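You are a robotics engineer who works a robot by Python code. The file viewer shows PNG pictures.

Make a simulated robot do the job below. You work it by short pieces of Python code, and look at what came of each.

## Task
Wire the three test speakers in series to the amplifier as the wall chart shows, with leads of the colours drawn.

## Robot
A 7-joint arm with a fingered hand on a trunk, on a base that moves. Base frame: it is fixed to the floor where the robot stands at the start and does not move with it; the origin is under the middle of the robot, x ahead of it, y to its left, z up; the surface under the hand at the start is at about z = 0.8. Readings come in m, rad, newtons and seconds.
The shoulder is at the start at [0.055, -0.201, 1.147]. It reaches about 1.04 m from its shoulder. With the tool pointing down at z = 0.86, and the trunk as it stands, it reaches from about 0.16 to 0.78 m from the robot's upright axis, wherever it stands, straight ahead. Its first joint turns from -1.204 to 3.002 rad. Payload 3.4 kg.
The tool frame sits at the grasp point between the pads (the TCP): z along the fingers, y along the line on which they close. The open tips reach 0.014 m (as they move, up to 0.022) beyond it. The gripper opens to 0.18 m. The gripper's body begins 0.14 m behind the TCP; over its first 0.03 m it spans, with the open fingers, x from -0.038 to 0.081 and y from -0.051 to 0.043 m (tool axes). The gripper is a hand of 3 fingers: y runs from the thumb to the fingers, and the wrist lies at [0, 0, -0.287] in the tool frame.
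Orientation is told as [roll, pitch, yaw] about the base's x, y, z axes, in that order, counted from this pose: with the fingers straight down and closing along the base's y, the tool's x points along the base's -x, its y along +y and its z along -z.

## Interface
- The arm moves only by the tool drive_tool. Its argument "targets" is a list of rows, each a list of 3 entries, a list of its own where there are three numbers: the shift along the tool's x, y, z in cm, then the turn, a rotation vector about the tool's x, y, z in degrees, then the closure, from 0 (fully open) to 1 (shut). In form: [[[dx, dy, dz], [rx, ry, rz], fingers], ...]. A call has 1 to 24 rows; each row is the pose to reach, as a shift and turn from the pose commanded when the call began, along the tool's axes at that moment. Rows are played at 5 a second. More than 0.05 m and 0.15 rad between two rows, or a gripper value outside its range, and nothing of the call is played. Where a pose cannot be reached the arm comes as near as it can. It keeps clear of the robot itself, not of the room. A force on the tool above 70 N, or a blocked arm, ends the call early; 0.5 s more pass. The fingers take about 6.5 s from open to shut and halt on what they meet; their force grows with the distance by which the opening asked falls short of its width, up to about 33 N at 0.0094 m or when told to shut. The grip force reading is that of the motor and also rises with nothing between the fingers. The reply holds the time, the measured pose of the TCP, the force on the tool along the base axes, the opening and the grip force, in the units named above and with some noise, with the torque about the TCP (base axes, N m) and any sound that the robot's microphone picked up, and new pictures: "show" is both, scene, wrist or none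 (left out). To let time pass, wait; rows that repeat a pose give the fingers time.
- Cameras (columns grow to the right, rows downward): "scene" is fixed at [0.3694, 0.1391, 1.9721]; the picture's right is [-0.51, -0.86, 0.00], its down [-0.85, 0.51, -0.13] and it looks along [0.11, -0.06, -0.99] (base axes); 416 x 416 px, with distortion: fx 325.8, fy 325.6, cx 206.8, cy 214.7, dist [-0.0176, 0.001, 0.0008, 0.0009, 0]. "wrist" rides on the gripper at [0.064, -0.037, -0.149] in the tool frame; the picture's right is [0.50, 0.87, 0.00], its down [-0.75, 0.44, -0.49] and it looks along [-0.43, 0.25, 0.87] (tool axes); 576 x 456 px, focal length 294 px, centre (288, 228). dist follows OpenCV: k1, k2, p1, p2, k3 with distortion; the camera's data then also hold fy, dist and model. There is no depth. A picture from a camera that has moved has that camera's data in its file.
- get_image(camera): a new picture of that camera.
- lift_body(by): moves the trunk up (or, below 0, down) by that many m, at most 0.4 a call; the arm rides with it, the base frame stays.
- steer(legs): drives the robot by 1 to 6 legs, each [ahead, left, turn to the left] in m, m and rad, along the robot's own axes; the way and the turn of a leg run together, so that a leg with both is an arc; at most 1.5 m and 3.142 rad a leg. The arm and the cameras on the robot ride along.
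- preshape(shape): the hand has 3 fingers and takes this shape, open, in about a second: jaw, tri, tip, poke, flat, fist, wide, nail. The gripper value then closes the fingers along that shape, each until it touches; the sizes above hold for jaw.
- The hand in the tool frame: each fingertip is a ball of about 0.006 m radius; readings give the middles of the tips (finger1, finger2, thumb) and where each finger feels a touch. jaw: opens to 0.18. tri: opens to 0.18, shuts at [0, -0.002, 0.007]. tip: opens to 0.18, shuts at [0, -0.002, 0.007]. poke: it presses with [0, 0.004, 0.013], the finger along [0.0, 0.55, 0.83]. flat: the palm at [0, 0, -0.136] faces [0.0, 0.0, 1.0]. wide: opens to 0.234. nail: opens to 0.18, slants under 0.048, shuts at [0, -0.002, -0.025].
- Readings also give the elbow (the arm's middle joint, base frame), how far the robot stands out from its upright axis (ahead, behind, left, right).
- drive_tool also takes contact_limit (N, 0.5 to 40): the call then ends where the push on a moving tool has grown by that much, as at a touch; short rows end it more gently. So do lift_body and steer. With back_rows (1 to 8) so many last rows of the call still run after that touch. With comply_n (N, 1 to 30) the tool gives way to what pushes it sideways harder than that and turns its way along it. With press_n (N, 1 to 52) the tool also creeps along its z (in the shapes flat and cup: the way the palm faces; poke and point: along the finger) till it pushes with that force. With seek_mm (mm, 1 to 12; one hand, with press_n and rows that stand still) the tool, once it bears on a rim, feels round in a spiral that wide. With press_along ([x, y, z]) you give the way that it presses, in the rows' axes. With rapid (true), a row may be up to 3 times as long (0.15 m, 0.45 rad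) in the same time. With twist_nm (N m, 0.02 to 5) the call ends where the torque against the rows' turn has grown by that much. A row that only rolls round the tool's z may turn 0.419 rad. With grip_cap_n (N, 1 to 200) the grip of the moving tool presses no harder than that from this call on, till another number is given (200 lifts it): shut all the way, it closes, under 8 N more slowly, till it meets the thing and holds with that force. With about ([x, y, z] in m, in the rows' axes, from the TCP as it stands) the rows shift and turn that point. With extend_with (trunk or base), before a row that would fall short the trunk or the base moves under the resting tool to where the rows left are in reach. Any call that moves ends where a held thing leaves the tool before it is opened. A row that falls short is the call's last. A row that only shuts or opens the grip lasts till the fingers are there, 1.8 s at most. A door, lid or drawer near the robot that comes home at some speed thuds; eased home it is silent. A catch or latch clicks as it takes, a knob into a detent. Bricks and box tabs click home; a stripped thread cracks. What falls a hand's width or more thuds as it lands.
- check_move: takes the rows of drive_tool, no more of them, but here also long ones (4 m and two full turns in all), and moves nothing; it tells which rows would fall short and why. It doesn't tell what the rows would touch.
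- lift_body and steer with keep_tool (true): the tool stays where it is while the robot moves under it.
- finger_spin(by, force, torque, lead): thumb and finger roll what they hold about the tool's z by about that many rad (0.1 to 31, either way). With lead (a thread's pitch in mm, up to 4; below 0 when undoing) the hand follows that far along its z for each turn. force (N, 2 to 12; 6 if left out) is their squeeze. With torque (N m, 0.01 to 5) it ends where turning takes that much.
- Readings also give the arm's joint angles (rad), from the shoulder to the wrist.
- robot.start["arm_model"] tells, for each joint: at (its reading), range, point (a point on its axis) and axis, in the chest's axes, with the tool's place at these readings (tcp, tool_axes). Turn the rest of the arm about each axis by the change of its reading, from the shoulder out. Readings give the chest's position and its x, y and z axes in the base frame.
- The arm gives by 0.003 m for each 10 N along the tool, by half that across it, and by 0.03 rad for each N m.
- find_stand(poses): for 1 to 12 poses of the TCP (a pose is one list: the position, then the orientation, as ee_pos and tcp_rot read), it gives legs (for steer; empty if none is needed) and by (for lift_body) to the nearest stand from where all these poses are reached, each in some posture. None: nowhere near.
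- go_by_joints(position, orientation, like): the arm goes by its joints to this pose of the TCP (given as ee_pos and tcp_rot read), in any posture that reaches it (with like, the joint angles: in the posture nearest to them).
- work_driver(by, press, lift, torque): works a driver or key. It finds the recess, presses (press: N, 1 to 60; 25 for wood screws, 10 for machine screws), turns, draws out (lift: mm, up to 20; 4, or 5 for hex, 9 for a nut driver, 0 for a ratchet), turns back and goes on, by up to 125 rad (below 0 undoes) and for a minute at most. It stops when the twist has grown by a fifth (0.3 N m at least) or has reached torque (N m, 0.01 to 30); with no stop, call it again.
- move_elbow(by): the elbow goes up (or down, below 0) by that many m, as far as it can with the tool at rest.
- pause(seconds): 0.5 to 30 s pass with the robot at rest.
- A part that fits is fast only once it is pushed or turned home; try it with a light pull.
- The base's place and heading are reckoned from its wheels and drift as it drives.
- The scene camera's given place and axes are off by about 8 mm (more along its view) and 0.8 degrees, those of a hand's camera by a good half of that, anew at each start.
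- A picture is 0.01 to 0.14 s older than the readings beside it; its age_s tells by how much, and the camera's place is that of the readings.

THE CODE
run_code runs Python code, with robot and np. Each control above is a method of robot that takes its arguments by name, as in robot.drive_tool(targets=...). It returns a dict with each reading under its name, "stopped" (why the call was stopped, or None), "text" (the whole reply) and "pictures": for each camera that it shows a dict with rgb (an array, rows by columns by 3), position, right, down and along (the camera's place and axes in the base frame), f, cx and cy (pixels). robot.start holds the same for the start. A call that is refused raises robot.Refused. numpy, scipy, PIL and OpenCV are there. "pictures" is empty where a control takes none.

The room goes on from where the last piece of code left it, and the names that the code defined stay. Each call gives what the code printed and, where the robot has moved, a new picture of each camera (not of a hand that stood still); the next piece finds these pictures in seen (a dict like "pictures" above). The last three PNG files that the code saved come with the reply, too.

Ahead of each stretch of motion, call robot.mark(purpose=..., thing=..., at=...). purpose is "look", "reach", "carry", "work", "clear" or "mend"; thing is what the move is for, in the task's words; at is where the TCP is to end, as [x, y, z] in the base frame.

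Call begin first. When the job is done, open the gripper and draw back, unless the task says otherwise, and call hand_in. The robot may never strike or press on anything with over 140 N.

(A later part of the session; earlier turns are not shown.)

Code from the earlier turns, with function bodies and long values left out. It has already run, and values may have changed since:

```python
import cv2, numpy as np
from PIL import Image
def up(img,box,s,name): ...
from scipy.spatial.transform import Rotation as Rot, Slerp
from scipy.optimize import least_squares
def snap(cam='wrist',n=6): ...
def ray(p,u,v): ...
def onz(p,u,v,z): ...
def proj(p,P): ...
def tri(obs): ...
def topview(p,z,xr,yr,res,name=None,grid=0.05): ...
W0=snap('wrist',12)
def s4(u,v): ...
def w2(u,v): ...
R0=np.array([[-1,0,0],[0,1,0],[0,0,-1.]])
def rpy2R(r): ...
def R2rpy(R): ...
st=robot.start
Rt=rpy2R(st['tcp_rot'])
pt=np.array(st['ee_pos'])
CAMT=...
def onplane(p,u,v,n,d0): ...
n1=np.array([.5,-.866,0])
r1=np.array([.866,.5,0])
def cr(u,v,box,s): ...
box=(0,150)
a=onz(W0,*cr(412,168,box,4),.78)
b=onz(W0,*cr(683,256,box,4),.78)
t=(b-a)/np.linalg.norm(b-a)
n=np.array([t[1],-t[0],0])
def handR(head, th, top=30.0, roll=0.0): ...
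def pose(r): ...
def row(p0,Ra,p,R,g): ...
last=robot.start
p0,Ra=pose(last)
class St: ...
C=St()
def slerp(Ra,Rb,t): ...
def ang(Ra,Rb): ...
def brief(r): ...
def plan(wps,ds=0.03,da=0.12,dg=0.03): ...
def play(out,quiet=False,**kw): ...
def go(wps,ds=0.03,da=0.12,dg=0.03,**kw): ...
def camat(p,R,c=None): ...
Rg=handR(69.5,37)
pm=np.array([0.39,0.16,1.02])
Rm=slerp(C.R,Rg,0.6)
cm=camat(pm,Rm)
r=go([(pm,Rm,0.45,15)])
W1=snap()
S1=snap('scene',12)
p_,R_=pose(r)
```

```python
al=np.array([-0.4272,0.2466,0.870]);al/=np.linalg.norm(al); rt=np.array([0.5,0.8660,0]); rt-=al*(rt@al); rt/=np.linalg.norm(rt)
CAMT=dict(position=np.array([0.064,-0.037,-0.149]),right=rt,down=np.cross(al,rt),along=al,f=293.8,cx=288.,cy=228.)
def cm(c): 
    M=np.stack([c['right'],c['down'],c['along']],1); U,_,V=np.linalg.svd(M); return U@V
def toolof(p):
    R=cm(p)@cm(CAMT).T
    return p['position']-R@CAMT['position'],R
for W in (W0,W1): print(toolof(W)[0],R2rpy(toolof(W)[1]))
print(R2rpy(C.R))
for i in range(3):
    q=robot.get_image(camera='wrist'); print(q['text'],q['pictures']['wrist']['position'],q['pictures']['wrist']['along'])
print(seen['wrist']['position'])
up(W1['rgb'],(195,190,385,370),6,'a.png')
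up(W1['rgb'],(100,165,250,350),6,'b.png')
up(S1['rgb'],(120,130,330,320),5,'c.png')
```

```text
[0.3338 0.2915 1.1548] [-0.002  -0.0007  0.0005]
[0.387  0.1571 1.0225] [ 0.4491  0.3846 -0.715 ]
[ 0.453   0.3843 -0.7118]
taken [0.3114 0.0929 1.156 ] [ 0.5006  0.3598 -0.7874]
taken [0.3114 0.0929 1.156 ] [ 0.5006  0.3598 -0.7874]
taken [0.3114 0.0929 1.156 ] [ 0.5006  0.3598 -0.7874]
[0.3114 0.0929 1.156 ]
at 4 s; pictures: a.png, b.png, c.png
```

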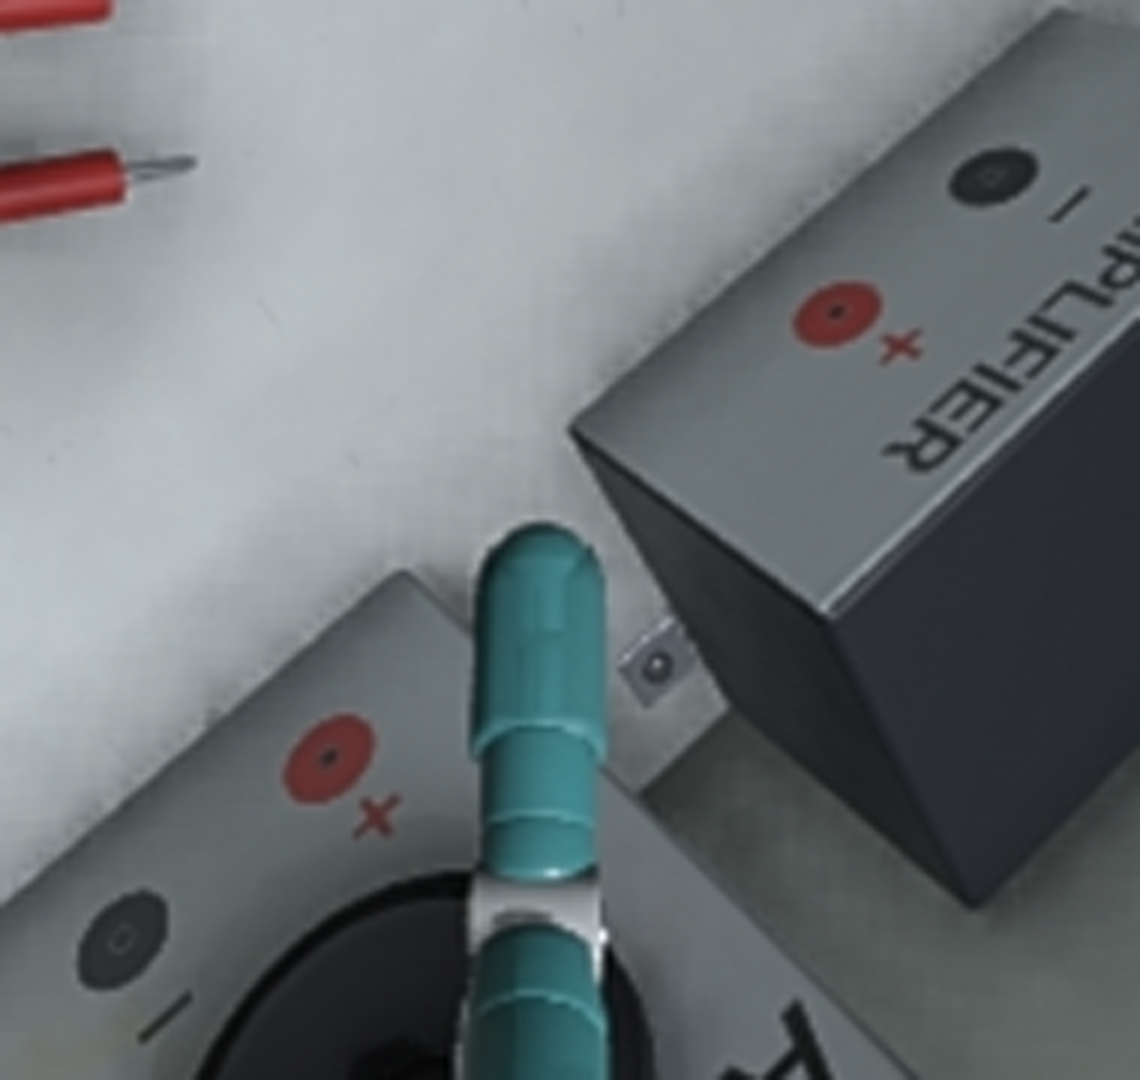

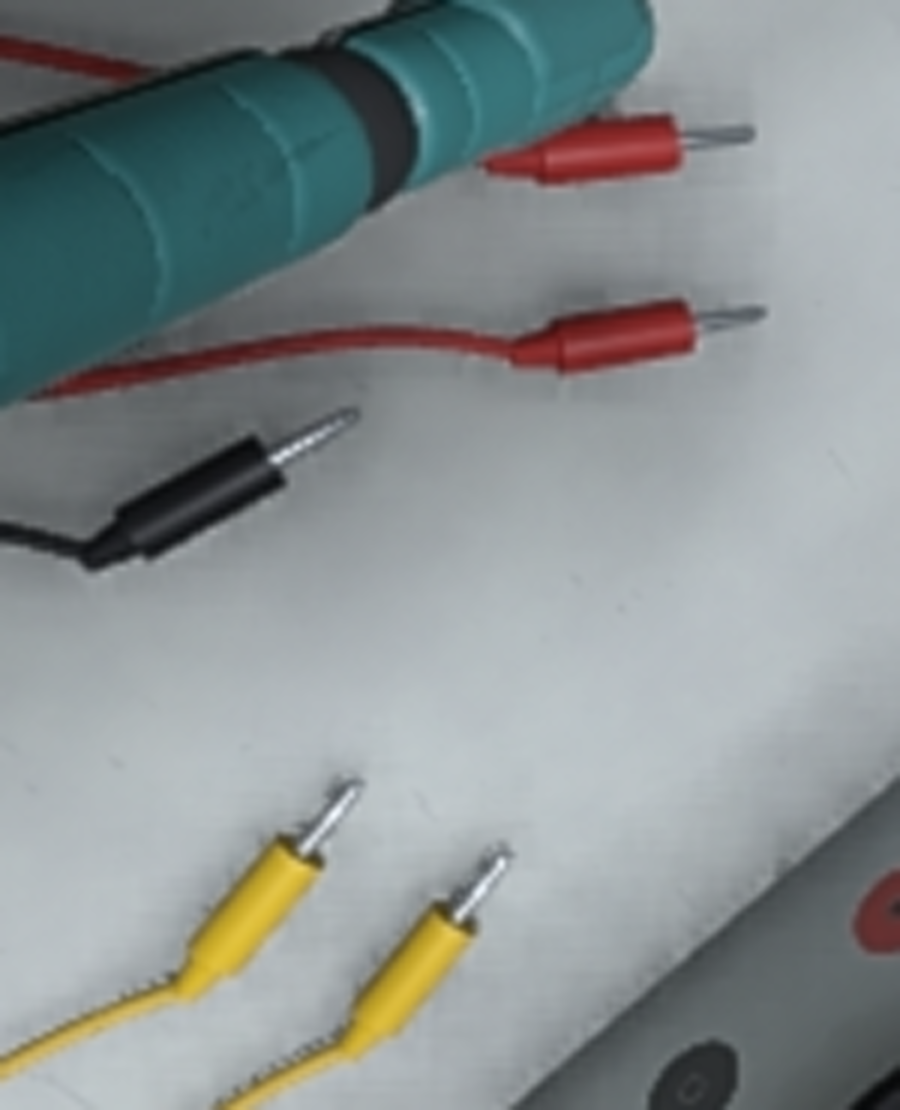

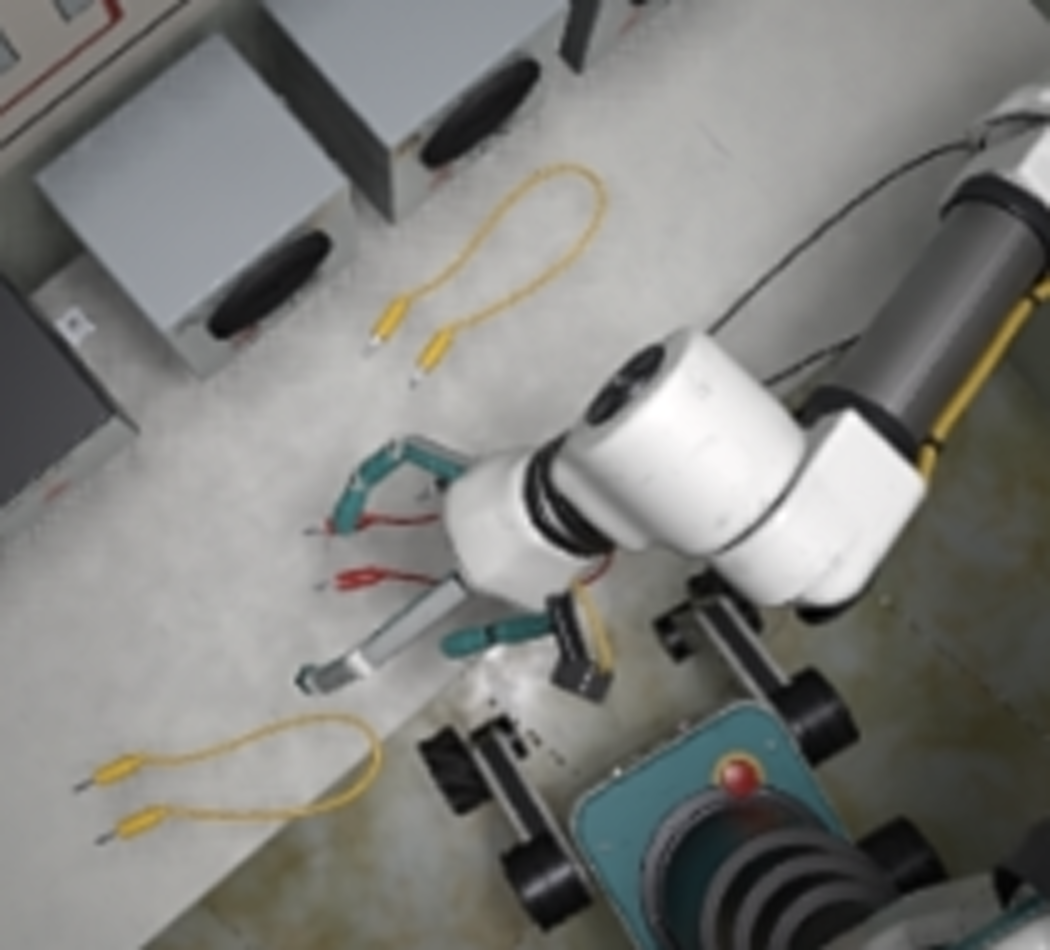

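```python
def disc(p,uv,rad=14,dbg=False):
    # subpixel centre of a socket ring by its outer edge
    im=p['rgb'].astype(np.float32); c=np.array(uv,float)
    for it in range(3):
        pts=[]
        for a in np.linspace(0,2*np.pi,72,endpoint=False):
            s=np.arange(rad*0.25,rad,0.1); xy=(c+np.outer(s,[np.cos(a),np.sin(a)])).astype(np.float32)
            v=cv2.remap(im[...,1],xy[None,:,0],xy[None,:,1],cv2.INTER_CUBIC)[0]
            g=np.convolve(np.gradient(v),np.hanning(11),'same'); g[:3]=0; g[-3:]=0
            pk=[i for i in range(1,len(g)-1) if g[i]>=g[i-1] and g[i]>g[i+1] and g[i]>0.6*g.max()]
            if pk: pts.append(xy[pk[0]])
        pts=np.array(pts,np.float32); keep=pts
        for k in range(4):
            (x,y),(w,h),an=cv2.fitEllipse(keep); t=np.radians(an)
            q=(pts-[x,y])@np.array([[np.cos(t),-np.sin(t)],[np.sin(t),np.cos(t)]])
            e=(np.hypot(q[:,0]/(w/2),q[:,1]/(h/2))-1)*(w+h)/4
            keep=pts[np.abs(e)<max(0.35,np.percentile(np.abs(e),75))]
        c=np.array([x,y])
    if dbg: print('disc',c,round(w,1),round(h,1),len(keep))
    return tuple(c)
V={'0':W0,'1':W1}; OB=[]
def ob(v,n,uv,s=0.5): OB.append((v,n,np.array(uv,float),s))
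b0=(0,150)
for n,q in [('M+',(924,372)),('M-',(1046,411)),('A+',(555,258)),('A-',(414,215)),('B+',(117,123))]: ob('0',n,disc(W0,cr(*q,b0,4),11,True),0.2)
for n,q in [('M+',(669,484)),('M-',(721,438)),('A+',(499,632)),('A-',(430,693)),('B+',(275,829))]: ob('1',n,disc(W1,w2(*q),14,True),0.2)
b1=(195,190)
for n,q0,q1 in [('mbr',(803,292),(568,430)),('mtr',(733,415),(826,616)),('mtbr',(683,626),(973,912)),('abl',(683,256),(405,568))]:
    ob('0',n,cr(*q0,b0,4),.6); ob('1',n,cr(*q1,b1,6),.6)
for n,q0,q1 in [('rf_f',(675,872),(692,322)),('rf_t',(727,917),(767,312)),('rn_f',(770,775),(678,140)),('rn_t',(820,828),(757,132)),('bf_f',(400,665),(271,460)),('bf_t',(467,697),(360,411))]:
    ob('0',n,cr(*q0,(70,0),6)); ob('1',n,cr(*q1,(100,165),6))
for n,q0,q1 in [('yf_t',(678,883),(690.5,204)),('yn_t',(777,760),(685.5,143.5))]:
    ob('0',n,cr(*q0,(230,55),7)); ob('1',n,w2(*q1),.6)
TOB=[]  # (point in tool frame, pixel, sigma)
ZK={}   # landmarks of known height
def mount(x):
    M=cm(CAMT)@Rot.from_rotvec(x[3:6]).as_matrix()
    return dict(position=CAMT['position']+x[:3],right=M[:,0],down=M[:,1],along=M[:,2],f=CAMT['f']*(1+x[6]),cx=288.,cy=228.)
def bundle(show=True):
    global CAM,PT,VP
    names=sorted({o[1] for o in OB}); names=[n for n in names if sum(o[1]==n for o in OB)>1]
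    vs=sorted({o[0] for o in OB}); T={v:toolof(V[v]) for v in vs}
    P0=[tri([(V[o[0]],*o[2]) for o in OB if o[1]==n])[0] for n in names]
    obs=[o for o in OB if o[1] in names]; nv=len(vs)
    def cams(x):
        c=mount(x); return c,{v:camat(T[v][0]+x[7+6*i:10+6*i],Rot.from_rotvec(x[10+6*i:13+6*i]).as_matrix()@T[v][1],c) for i,v in enumerate(vs)}
    def f(x):
        c,cs=cams(x); P=x[7+6*nv:].reshape(-1,3)
        res=[(proj(cs[v],P[names.index(n)])-uv)/s for v,n,uv,s in obs]
        res+=[(proj(c,q)-uv)/s for q,uv,s in TOB]
        res+=[np.array([(P[names.index(n)][2]-z)/s]) for n,(z,s) in ZK.items()]
        res+=[x[:3]/0.004,x[3:6]/0.007,x[6:7]/0.002,(x[7:7+6*nv].reshape(-1,6)/np.array([SP]*3+[SR]*3)).ravel()]
        return np.concatenate(res)
    s=least_squares(f,np.concatenate([np.zeros(7+6*nv),np.ravel(P0)]),x_scale=0.001,loss='soft_l1',f_scale=2)
    CAM,VP=cams(s.x); PT=dict(zip(names,s.x[7+6*nv:].reshape(-1,3)))
    sd=np.sqrt(np.diag(np.linalg.inv(s.jac.T@s.jac)))
    print('mount',s.x[:7],'sd',sd[:7],'rms',np.sqrt(np.mean(s.fun[:2*len(obs)]**2)).round(2))
    if show:
        print(dict(zip(vs,s.x[7:7+6*nv].reshape(-1,6))))
        for n in names: print(n,PT[n])
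SP,SR=0.0005,0.0015
bundle()
```

```text
disc [230.5775 242.6668] 7.1 12.8 68
disc [261.0019 252.146 ] 6.8 12.7 68
disc [138.303  214.1982] 7.2 14.9 70
disc [103.2106 203.3818] 7.1 16.0 72
disc [ 28.8393 180.4788] 6.8 18.8 69
disc [334.1316 241.9192] 9.8 15.2 72
disc [360.1044 219.0468] 8.9 15.3 72
disc [249.4355 316.1094] 11.5 17.7 72
disc [214.9681 346.3658] 11.9 19.2 72
disc [137.2196 414.6371] 12.0 24.6 68
mount [ 0.0004  0.0001  0.0002  0.0002 -0.0014  0.0003  0.    ] sd [0.0033 0.0028 0.0037 0.004  0.0047 0.0068 0.002 ] rms 0.21
{'0': array([-0.    , -0.    ,  0.    ,  0.0001, -0.    , -0.0001]), '1': array([ 0.    ,  0.    , -0.    , -0.0001,  0.    ,  0.0001])}
A+ [0.6115 0.1396 0.8322]
A- [0.6219 0.0797 0.8315]
B+ [ 0.6426 -0.0403  0.8303]
M+ [0.5819 0.3083 0.8348]
M- [0.572  0.3679 0.835 ]
abl [0.6053 0.1843 0.7957]
bf_f [0.4526 0.0747 0.7956]
bf_t [0.451  0.0935 0.7976]
mbr [0.5971 0.2417 0.7939]
mtbr [0.7217 0.2617 0.9014]
mtr [0.5952 0.241  0.9031]
rf_f [0.4652 0.1598 0.803 ]
rf_t [0.4722 0.1764 0.7999]
rn_f [0.4276 0.1731 0.8028]
rn_t [0.4347 0.1901 0.7998]
yf_t [0.3974 0.4067 0.8012]
yn_t [0.3575 0.4094 0.8034]
at 4 s; pictures: none, as the robot has not moved
```

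```python
E=np.array([.866,.5,0]); ZT=np.array([0,0,1.]); UP=ZT.copy()
def hv(h): return np.array([np.cos(np.radians(h)),np.sin(np.radians(h)),0])
def qmid(r): return -0.5*r*E+0.007*ZT
def gw(w): return 1-w/0.18
# commanded pose re-based on the camera-derived start pose
C.p=C.p+(toolof(W0)[0]-np.array(robot.start['ee_pos'])); C.R=toolof(W0)[1]@rpy2R(robot.start['tcp_rot']).T@C.R
def look(name,show=None):
    W=snap(); W['r']=C.last; W['cmd']=(C.p.copy(),C.R.copy()); V[name]=W
    p,R=toolof(W); print(name,'tool',p,'-cmd',p-C.p,Rot.from_matrix(R@C.R.T).as_rotvec())
    if show: up(W['rgb'],(0,0,576,456),2,show)
    return W
TH=40
Rg=handR(68,TH); P=np.array([0.420,0.1545,0.801])
pp=P-Rg@qmid(0.014)+UP*0.045-hv(68)*0.025
robot.mark(purpose='reach',thing='red lead, first plug',at=list(P))
r=go([(pp,Rg,gw(0.036),13)])
W=look('2','a.png')
up(W['rgb'],(190,130,390,300),6,'b.png')
```

```text
{'stopped': None, 'clock': 8.5, 'ee_pos': [0.4072, 0.1309, 0.8598], 'tcp_rot': [0.533, 0.727, -1.226], 'contact_force': [0.1, -0.1, -1.0], 'torque': [-0.03, 0.01, -0.01], 'gripper_width': 0.037, 'gripper_force': 0.1, 'fingertips': [[0.0203, 0.0137, 0.0071], [-0.0203, 0.0134, 0.0073], [-0.0004, -0.0242, 0.0079]], 'joint angles': [1.73, 0.658, -2.197, 2.496, 0.171, -0.703, 2.356], 'elbow': [0.3759, -0.4159, 1.1401], "joints allow a turn about the tool's z of": [0.873, -5.934]}
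  err [-0.0031  0.0004  0.0039] 0.0037
2 tool [0.408  0.1327 0.8592] -cmd [-0.0023  0.0022  0.0034] [0.0018 0.0023 0.0008]
at 8 s; pictures: scene, wrist, a.png, b.png
```

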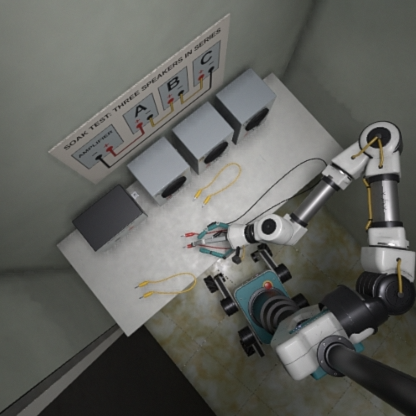

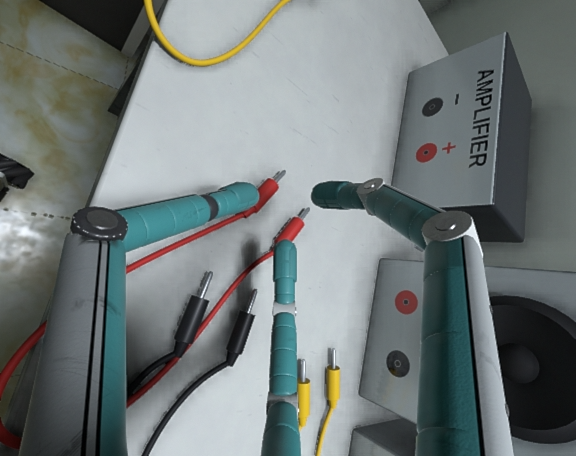

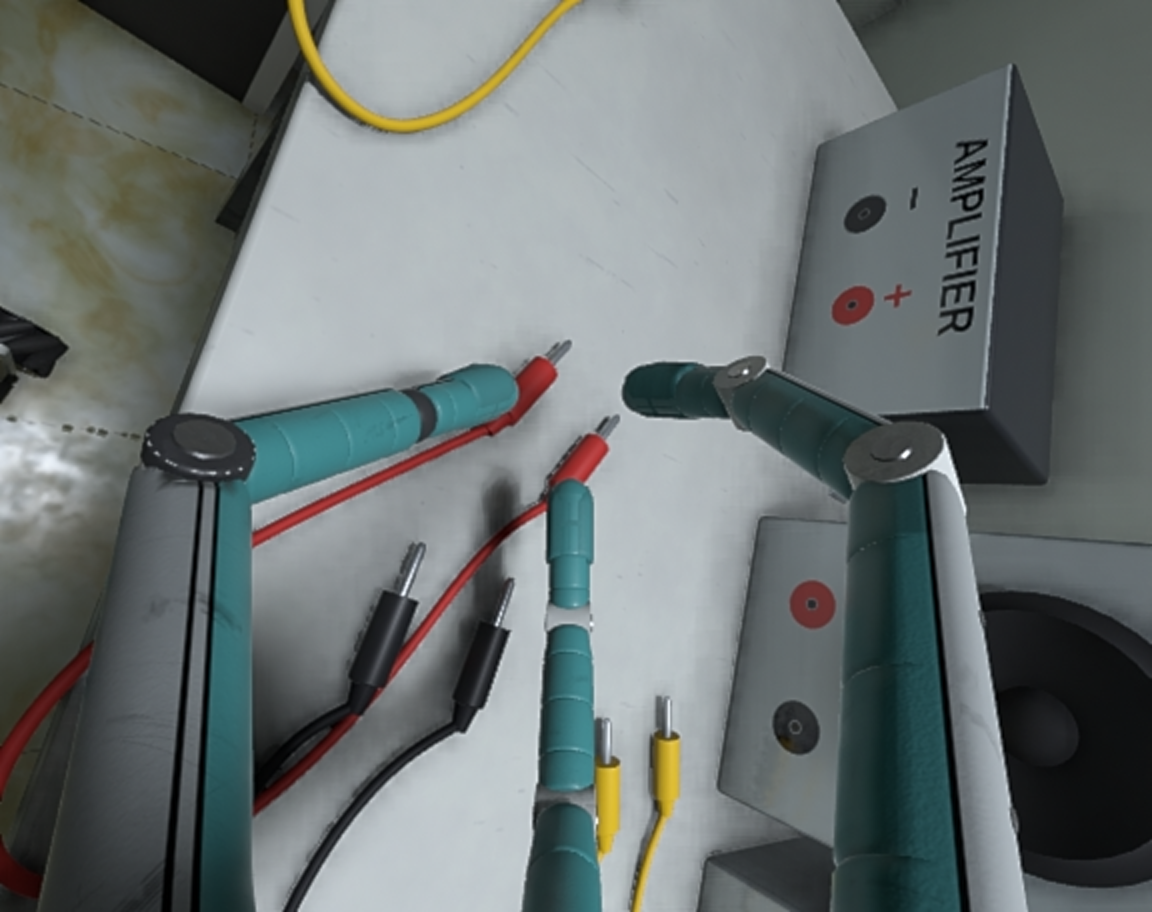

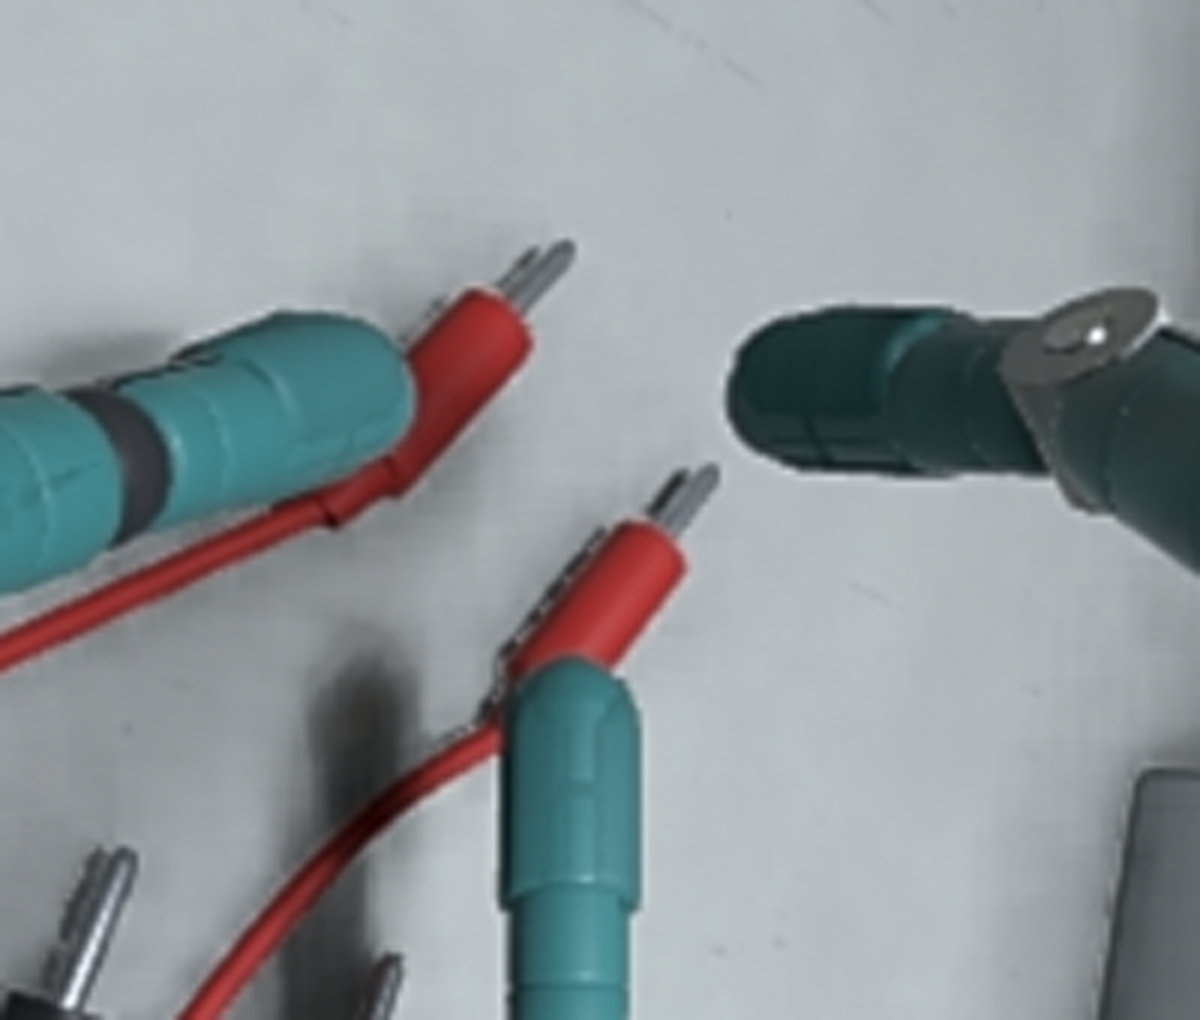

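```python
W2=V['2']; b=(190,130)
for n,q in [('M+',(852,305)),('M-',(864,214)),('A+',(812,604)),('A-',(795,727))]: ob('2',n,disc(W2,w2(*q),17,True),0.2)
for n,q in [('mtr',(988,408)),('abl',(760,517)),('mtbr',(1048,483))]: ob('2',n,w2(*q),0.7) if n!='mtbr' else None
ob('2','rn_t',cr(570,242,b,6)); ob('2','rf_t',cr(714,466,b,6)); ob('2','bf_t',cr(396,955,b,6))
ft=np.array(W2['r']['fingertips'])
print((proj(CAMT,ft)-b)*6+2.5)
for q,uv in zip(ft,[(798,392),(572,720),(343,388)]): TOB.append((q,np.array(cr(*uv,b,6)),1.5))
bundle()
def drawplug(im,c,F,a,box,s,col=(0,255,0),Rb=0.006,Lb=0.028,Lp=0.018):
    a=a/np.linalg.norm(a); u=np.cross(a,F-c['position']); u/=np.linalg.norm(u); v=np.cross(a,u)
    def px(P): return np.round(((proj(c,P)-box[:2]+.5)*s-.5)).astype(np.int32)
    t=np.linspace(0,2*np.pi,40)[:,None]; ring=np.cos(t)*u+np.sin(t)*v
    for P in (F+Rb*ring,F-a*Lb+Rb*ring): cv2.polylines(im,[px(P)],False,col,1)
    for sg in (1,-1):
        cv2.polylines(im,[px(np.array([F+sg*Rb*u,F-a*Lb+sg*Rb*u]))],False,col,1)
        cv2.polylines(im,[px(np.array([F+sg*.002*u,F+a*(Lp-.002)+sg*.002*u]))],False,col,1)
    w=np.cross(u,F-c['position']); w/=np.linalg.norm(w)
    cv2.polylines(im,[px(F+a*(Lp-.002)+.002*(np.cos(t)*u+np.sin(t)*w))],False,col,1)
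def crop(W,box,s): return cv2.resize(W['rgb'][box[1]:box[3],box[0]:box[2]],None,fx=s,fy=s,interpolation=cv2.INTER_CUBIC)
box=np.array((230,155,330,260)); im=crop(W2,box,10)
for k in ('rn','rf'):
    a=PT[k+'_t']-PT[k+'_f']; print(np.linalg.norm(a),np.degrees(np.arctan2(a[1],a[0]))); a[2]=0
    drawplug(im,VP['2'],PT[k+'_f'],a,box,10)
Image.fromarray(im).save('a.png')
```

```text
disc [425.9901 152.275 ] 16.3 23.6 71
disc [432.1129 106.6439] 14.5 24.0 70
disc [405.8377 301.8862] 22.6 24.1 72
disc [397.6269 363.3937] 22.3 27.9 72
[[823.4567 358.0475]
 [604.8834 670.234 ]
 [367.8926 344.762 ]]
mount [ 0.0045  0.0006  0.0026 -0.0027 -0.0018 -0.0051  0.0003] sd [0.0013 0.0009 0.0026 0.0034 0.0025 0.0056 0.002 ] rms 0.23
{'0': array([ 0.0003, -0.    , -0.    ,  0.0002, -0.0007, -0.0003]), '1': array([-0.0002,  0.0002,  0.0001,  0.0001,  0.0001,  0.0008]), '2': array([-0.0001, -0.0002, -0.0001, -0.0001,  0.0002, -0.0001])}
A+ [0.6047 0.143  0.8389]
A- [0.6149 0.0842 0.8387]
B+ [ 0.6358 -0.0337  0.8377]
M+ [0.5759 0.3091 0.8397]
M- [0.5659 0.3678 0.8397]
abl [0.6005 0.1868 0.8001]
bf_f [0.4488 0.0785 0.8027]
bf_t [0.4473 0.0968 0.8044]
mbr [0.5909 0.2433 0.7999]
mtbr [0.7133 0.2637 0.9062]
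mtr [0.588  0.2427 0.9082]
rf_f [0.461  0.1621 0.8095]
rf_t [0.4681 0.1785 0.8056]
rn_f [0.4239 0.1751 0.8091]
rn_t [0.4309 0.1919 0.8055]
yf_t [0.3937 0.4054 0.8053]
yn_t [0.3543 0.408  0.8073]
0.018537787836975593 67.33877792352438
0.018248302686564934 66.36122267300746
at 8 s; pictures: a.png
```

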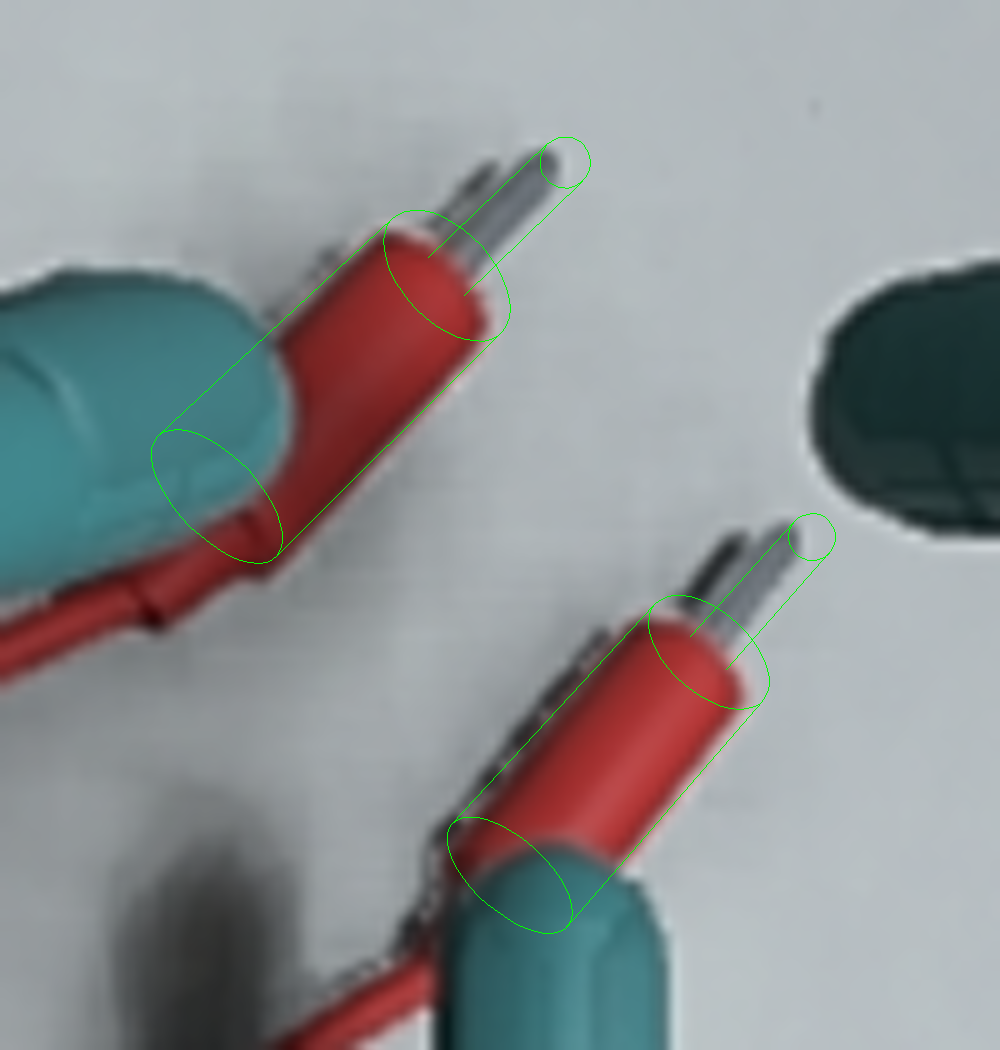

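```python
RB,LB,LP,RP=0.0055,0.028,0.018,0.0019
def plug_edges(c,F,a):
    a=a/np.linalg.norm(a); w=F-c['position']; u=np.cross(a,w); u/=np.linalg.norm(u); v=np.cross(a,u)
    if v@w>0: v=-v
    P=[];Q=[];K=[]
    for sg in (1,-1):
        for s in np.linspace(-LB+.002,-.002,13): P.append(F+a*s+sg*RB*u);Q.append(sg*u);K.append(0)
        for s in np.linspace(.006,LP-.003,6): P.append(F+a*s+sg*RP*u);Q.append(sg*u);K.append(1)
    sv=1 if a@w>0 else -1
    for t in np.radians([-65,-50,-35,35,50,65,-15,0,15]):
        d=np.sin(t)*u+sv*np.cos(t)*v; P.append(F+RB*d); Q.append(d*abs(a@w)/np.linalg.norm(w)+a*.7); K.append(2)
    ww=np.cross(u,w); ww/=np.linalg.norm(ww); ww*=np.sign(ww@a)
    for t in np.radians([-30,0,30]):
        d=np.sin(t)*u+np.cos(t)*ww; P.append(F+a*(LP-RP)+RP*d); Q.append(d); K.append(3)
    P=np.array(P);Q=np.array(Q); uv=proj(c,P); n=proj(c,P+Q*1e-4)-uv; n/=np.linalg.norm(n,axis=1)[:,None]
    return uv,n,np.array(K)
def fitplug(W,c,model,x0,sig,rng=(2.5,1.5,1.0)):
    im=W['rgb'].astype(np.float32); x0=np.array(x0,float); x=x0.copy()
    for R_ in rng:
        uv,n,K=plug_edges(c,*model(x)); s=np.arange(-R_-1.5,R_+1.51,.1); T=[];Wt=[]
        for q,d,k in zip(uv,n,K):
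            xy=(q+np.outer(s,d)).astype(np.float32); v=cv2.remap(im,xy[None,:,0],xy[None,:,1],cv2.INTER_CUBIC)[0]
            teal=((v[:,1]>1.3*v[:,0]+3)&(v[:,2]>1.3*v[:,0]+3)).any()
            g=np.linalg.norm(cv2.GaussianBlur(np.gradient(v,axis=0),(1,9),2),axis=1); g[np.abs(s)>R_]=0
            i=g.argmax(); T.append(xy[i]); Wt.append(0 if teal or abs(s[i])>R_-.11 else min(1,g[i]/4))
        T=np.array(T);Wt=np.array(Wt)
        f=lambda x: np.concatenate([((plug_edges(c,*model(x))[0]-T)*n).sum(1)*Wt/0.3,(x-x0)/sig])
        so=least_squares(f,x,loss='soft_l1',x_scale=sig); x=so.x
    print('plugfit',x,'sd',np.sqrt(np.diag(np.linalg.inv(so.jac.T@so.jac))),'n',[(Wt[K==k]>0).sum().item() for k in range(4)],'res',[round(float(np.mean(so.fun[:len(K)][(K==k)&(Wt>0)]*.3)),2) if ((K==k)&(Wt>0)).any() else None for k in range(4)])
    return x
ZP=0.8056
lying=lambda x:(np.array([x[0],x[1],ZP]),hv(x[2]))
def showplug(W,c,Fa,name='a.png',half=45,s=11,extra=()):
    u,v=np.round(proj(c,Fa[0][0])).astype(int); box=np.array([max(0,u-half),max(0,v-half),u+half,v+half]); im=crop(W,box,s)
    for F,a in Fa: drawplug(im,c,F,a,box,s,Rb=RB,Lb=LB,Lp=LP)
    for P in extra:
        q=np.round((proj(c,P)-box[:2]+.5)*s-.5).astype(int); cv2.drawMarker(im,tuple(map(int,q)),(0,0,255),0,16,1)
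    Image.fromarray(im).save(name); print(name,'box',box,'scale',s)
xn=fitplug(W2,VP['2'],lying,[0.4239,0.1751,67.3],np.array([.003,.003,5]))
xf=fitplug(W2,VP['2'],lying,[0.461,0.1621,67.3],np.array([.003,.003,5]))
showplug(W2,VP['2'],[lying(xn),lying(xf)],'b.png')
def rebase(W): C.p,C.R=toolof(W)
rebase(W2)
F,a=lying(xn); Rg=handR(xn[2],TH); P=F-a*0.020; P[2]=0.8062
pg=P-Rg@qmid(0.0135)
rr=0.0202; ph=pg+UP*(0.5*(rr-0.0135)*np.cos(np.radians(TH))+0.004)
r=go([(ph+UP*0.014-a*0.002,Rg,gw(0.028),3),(ph,Rg,gw(0.028),2)])
W=look('3'); c=camat(*toolof(W),CAM)
x=fitplug(W,c,lying,xn,np.array([.003,.003,5]))
p_,R_=toolof(W); tips=p_+np.array(r['fingertips'])@R_.T; print(tips)
showplug(W,c,[lying(x)],extra=tips)
```

```text
plugfit [ 0.425   0.1747 70.968 ] sd [0.0001 0.0001 0.2546] n [18, 12, 9, 3] res [-0.32, -0.0, -0.16, 0.26]
plugfit [ 0.4613  0.1615 66.4275] sd [0.0001 0.0001 0.3384] n [10, 12, 7, 3] res [-0.21, -0.13, 0.08, -0.11]
b.png box [227 139 317 229] scale 11
{'stopped': None, 'clock': 10.0, 'ee_pos': [0.4191, 0.1544, 0.8209], 'tcp_rot': [0.538, 0.727, -1.174], 'contact_force': [1.2, -0.4, -0.6], 'torque': [-0.02, 0.01, 0.02], 'gripper_width': 0.0295, 'gripper_force': 0.0, 'fingertips': [[0.0176, 0.0099, 0.0074], [-0.0183, 0.0099, 0.0072], [-0.0011, -0.0211, 0.0068]], 'joint angles': [1.651, 0.593, -2.203, 2.363, 0.117, -0.62, 2.339], 'elbow': [0.3894, -0.3936, 1.1141], "joints allow a turn about the tool's z of": [2.443, -6.109]}
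  err [ 0.001  -0.0004 -0.0015] 0.0037
3 tool [0.4186 0.1539 0.8198] -cmd [ 0.0005 -0.0009 -0.0026] [0.0018 0.0006 0.0002]
plugfit [ 0.4234  0.1728 71.3548] sd [0.0001 0.0001 0.2019] n [24, 12, 9, 1] res [-0.19, -0.07, -0.05, 0.54]
[[0.4245 0.1716 0.8305]
 [0.4349 0.1468 0.8068]
 [0.4012 0.1577 0.8066]]
a.png box [240 153 330 243] scale 11
at 10 s; pictures: scene, wrist, b.png, a.png
```

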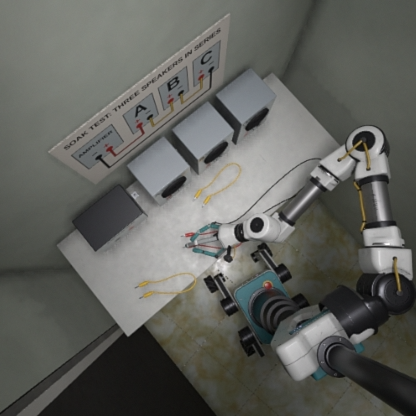

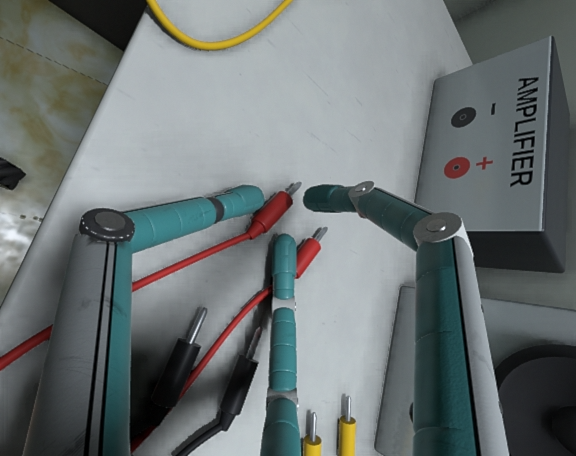

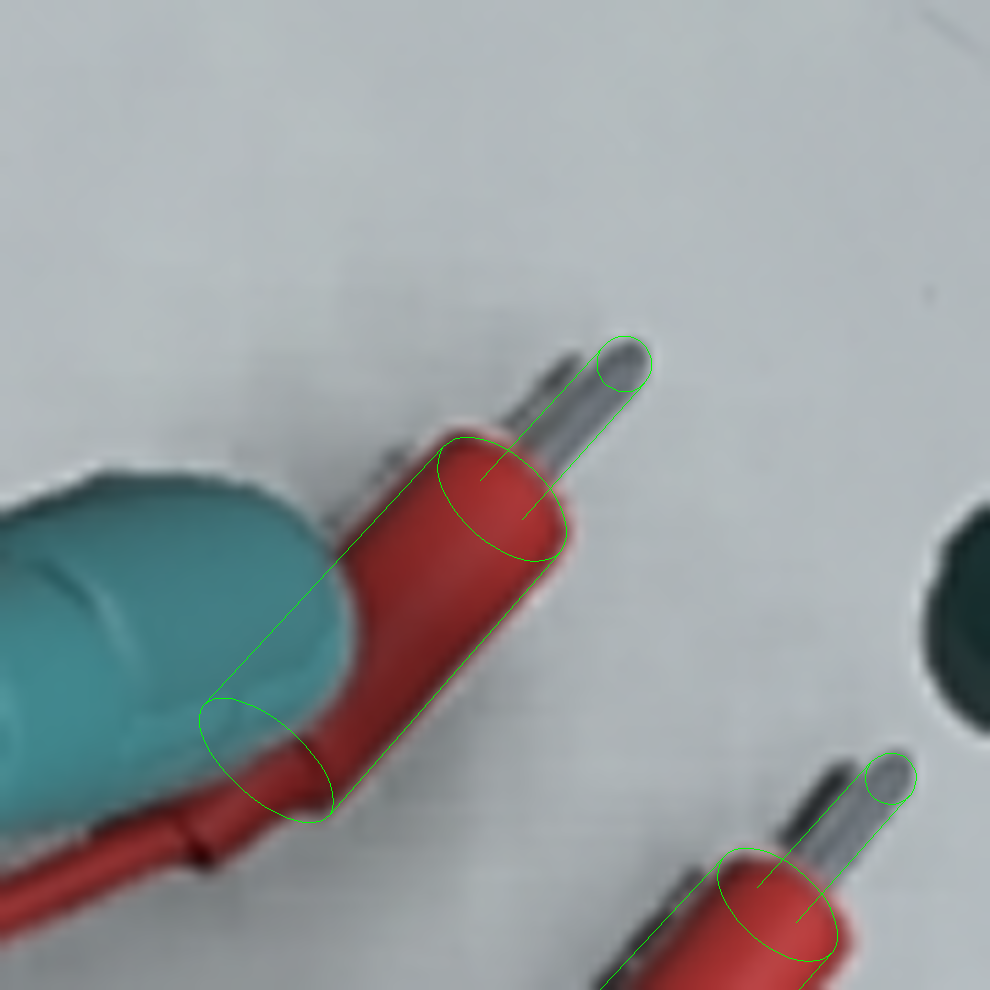

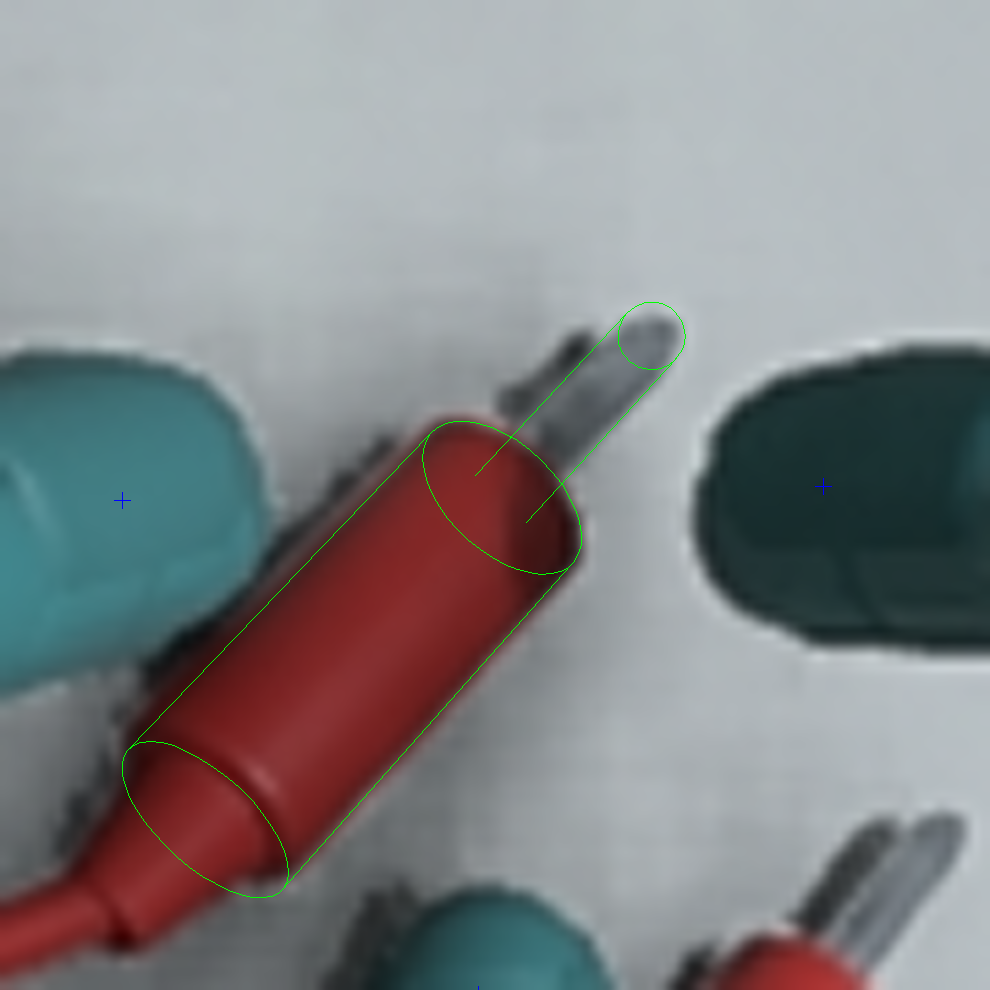

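```python
LB,LP,RP=0.026,0.017,0.002
a=hv(71.3); lf=hv(161.3)
p1=C.p+a*0.0035+lf*0.0008
r=go([(p1,None,gw(0.022),2),(p1-UP*0.009,None,None,12)],contact_limit=2.5)
print(r['text'])
def status(name,x0,fn='a.png'):
    W=look(name); c=camat(*toolof(W),CAM)
    x=fitplug(W,c,lying,x0,np.array([.003,.003,5]),rng=(4,2.5,1.5,1))
    p_,R_=toolof(W); tips=p_+np.array(C.last['fingertips'])@R_.T
    F,a=lying(x); print('tips rel plug (along,left,up) mm\n',((tips-F)@np.stack([a,np.cross(UP,a),UP],1)*1000).round(1))
    showplug(W,c,[lying(x)],fn,extra=tips); return x
x=status('4',x)
```

```text
{'stopped': "stopped in row 9: the force on the tool changed by as much as was asked; the commanded pose now lies on the row's line, as far along as the tool got", 'clock': 12.3, 'ee_pos': [0.4197, 0.1574, 0.819], 'tcp_rot': [0.534, 0.724, -1.173], 'contact_force': [0.3, -1.3, 1.0], 'torque': [0.01, 0.02, 0.02], 'gripper_width': 0.0213, 'gripper_force': 0.1, 'fingertips': [[0.0148, 0.0091, 0.0069], [-0.0153, 0.0091, 0.0063], [-0.0004, -0.017, 0.0063]], 'touch': [None, None, [-0.0036, -0.0175, 0.0146]], 'joint angles': [1.642, 0.585, -2.196, 2.354, 0.119, -0.621, 2.337], 'elbow': [0.3889, -0.3922, 1.1144], "joints allow a turn about the tool's z of": [2.443, -6.109], 'stopped in row 9': "the force on the tool changed by as much as was asked; the commanded pose now lies on the row's line, as far along as the tool got"}
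  err [0. 0. 0.] 0.0
clock: 12.3
ee_pos: [0.4197, 0.1574, 0.819]
tcp_rot: [0.534, 0.724, -1.173]
contact_force: [0.3, -1.3, 1.0]
torque: [0.01, 0.02, 0.02]
gripper_width: 0.0213
gripper_force: 0.1
shape: jaw
fingertips: [[0.0148, 0.0091, 0.0069], [-0.0153, 0.0091, 0.0063], [-0.0004, -0.017, 0.0063]]
touch: [-, -, [-0.0036, -0.0175, 0.0146]]
joint angles: [1.642, 0.585, -2.196, 2.354, 0.119, -0.621, 2.337]
elbow: [0.3889, -0.3922, 1.1144]
joints allow a turn about the tool's z of: [2.443, -6.109]
trunk travel left (down, up): [-0.256, 0.287]
robot x, y, heading: [-0.0016, -0.0013, -0.001]
stands out: [0.47, 0.255, 0.235, 0.477]
chest position: [0.0386, -0.0039, 1.1495]
chest axes: [[0.9928, 0.0004, -0.1199], [0.0, 1.0, 0.0035], [0.1199, -0.0035, 0.9928]]
stopped in row 9: the force on the tool changed by as much as was asked; the commanded pose now lies on the row's line, as far along as the tool got
4 tool [0.4192 0.1562 0.8179] -cmd [-0.0005 -0.0012 -0.0011] [ 0.0045 -0.0012 -0.0009]
plugfit [ 0.4236  0.173  72.9731] sd [0.0001 0.0001 0.2355] n [18, 12, 9, 3] res [-0.22, 0.01, -0.0, -0.07]
tips rel plug (along,left,up) mm
 [[ -1.   -1.8  21.2]
 [-18.7 -16.2   1.5]
 [-17.7  13.8   1.5]]
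a.png box [241 155 331 245] scale 11
at 12 s; pictures: scene, wrist, a.png
```

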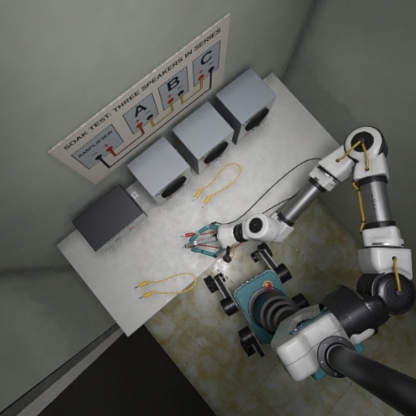

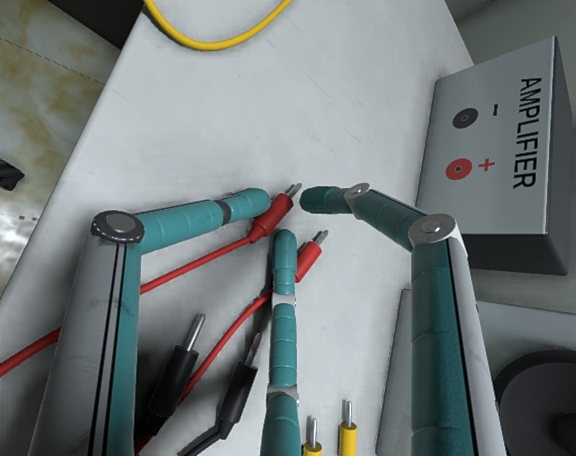

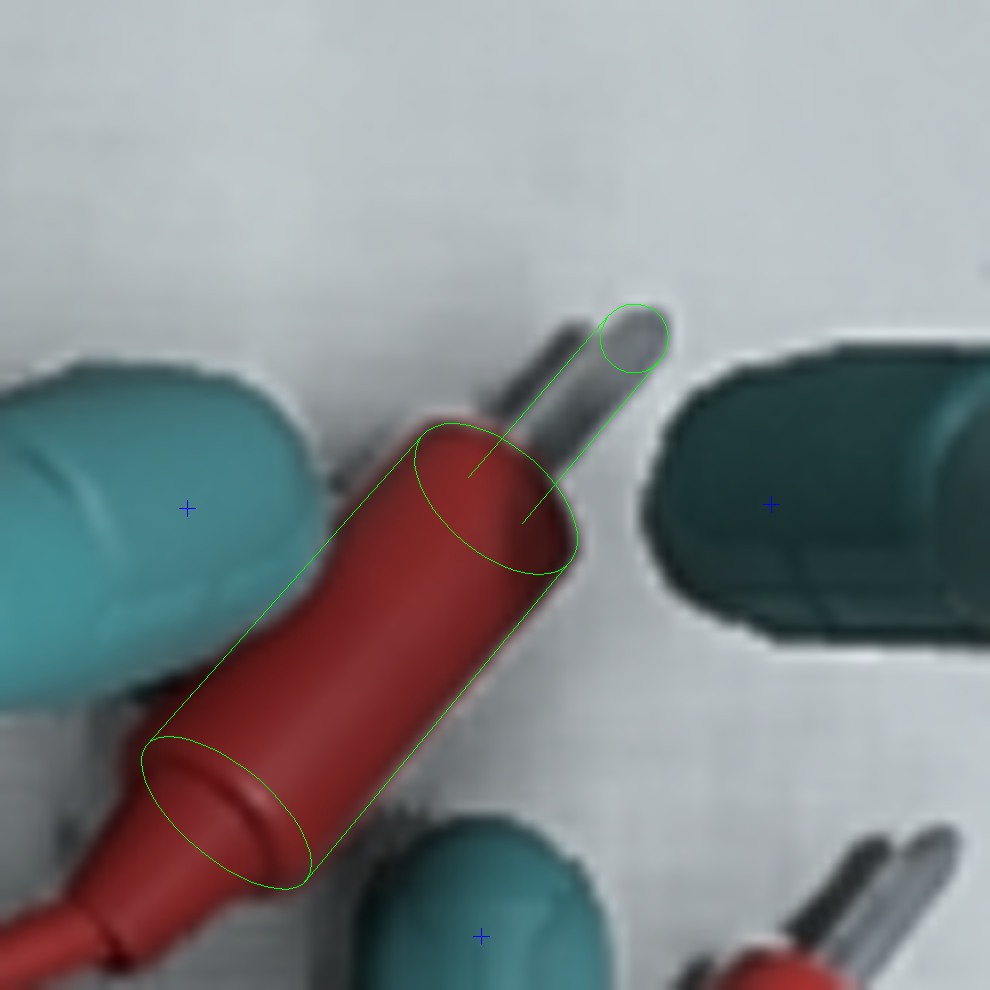

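```python
p1=C.p-UP*0.0016+lf*0.001
r=go([(p1,None,gw(0.013),3),(None,None,1.0,3),(None,None,1.0,3)])
x=status('5',x)
```

```text
{'stopped': None, 'clock': 16.8, 'ee_pos': [0.4183, 0.1577, 0.8181], 'tcp_rot': [0.54, 0.728, -1.172], 'contact_force': [-0.1, -0.5, 4.5], 'mean force': [0.07, -0.19, 3.55], 'torque': [0.02, -0.01, 0.0], 'gripper_width': 0.0052, 'gripper_force': 5.0, 'fingertips': [[0.0056, -0.0005, 0.0057], [-0.0004, 0.0078, 0.0069], [0.0003, -0.0104, 0.0062]], 'touch': [None, None, [-0.0015, -0.0058, 0.0075]], 'joint angles': [1.635, 0.583, -2.194, 2.354, 0.113, -0.625, 2.337], 'elbow': [0.3861, -0.3918, 1.112], "joints allow a turn about the tool's z of": [2.443, -6.109]}
  err [-0.0005 -0.      0.0007] 0.0067
5 tool [0.418  0.1574 0.8181] -cmd [-0.0007 -0.0004  0.0007] [ 0.0042 -0.0012  0.    ]
plugfit [ 0.4229  0.1717 70.3392] sd [0.0006 0.0015 0.7362] n [5, 2, 0, 3] res [-0.04, -0.0, None, 0.04]
tips rel plug (along,left,up) mm
 [[ -7.8   3.1  12.4]
 [ -7.5  -7.1  10.8]
 [-13.7   9.    4.7]]
a.png box [239 159 329 249] scale 11
at 17 s; pictures: scene, wrist, a.png
```

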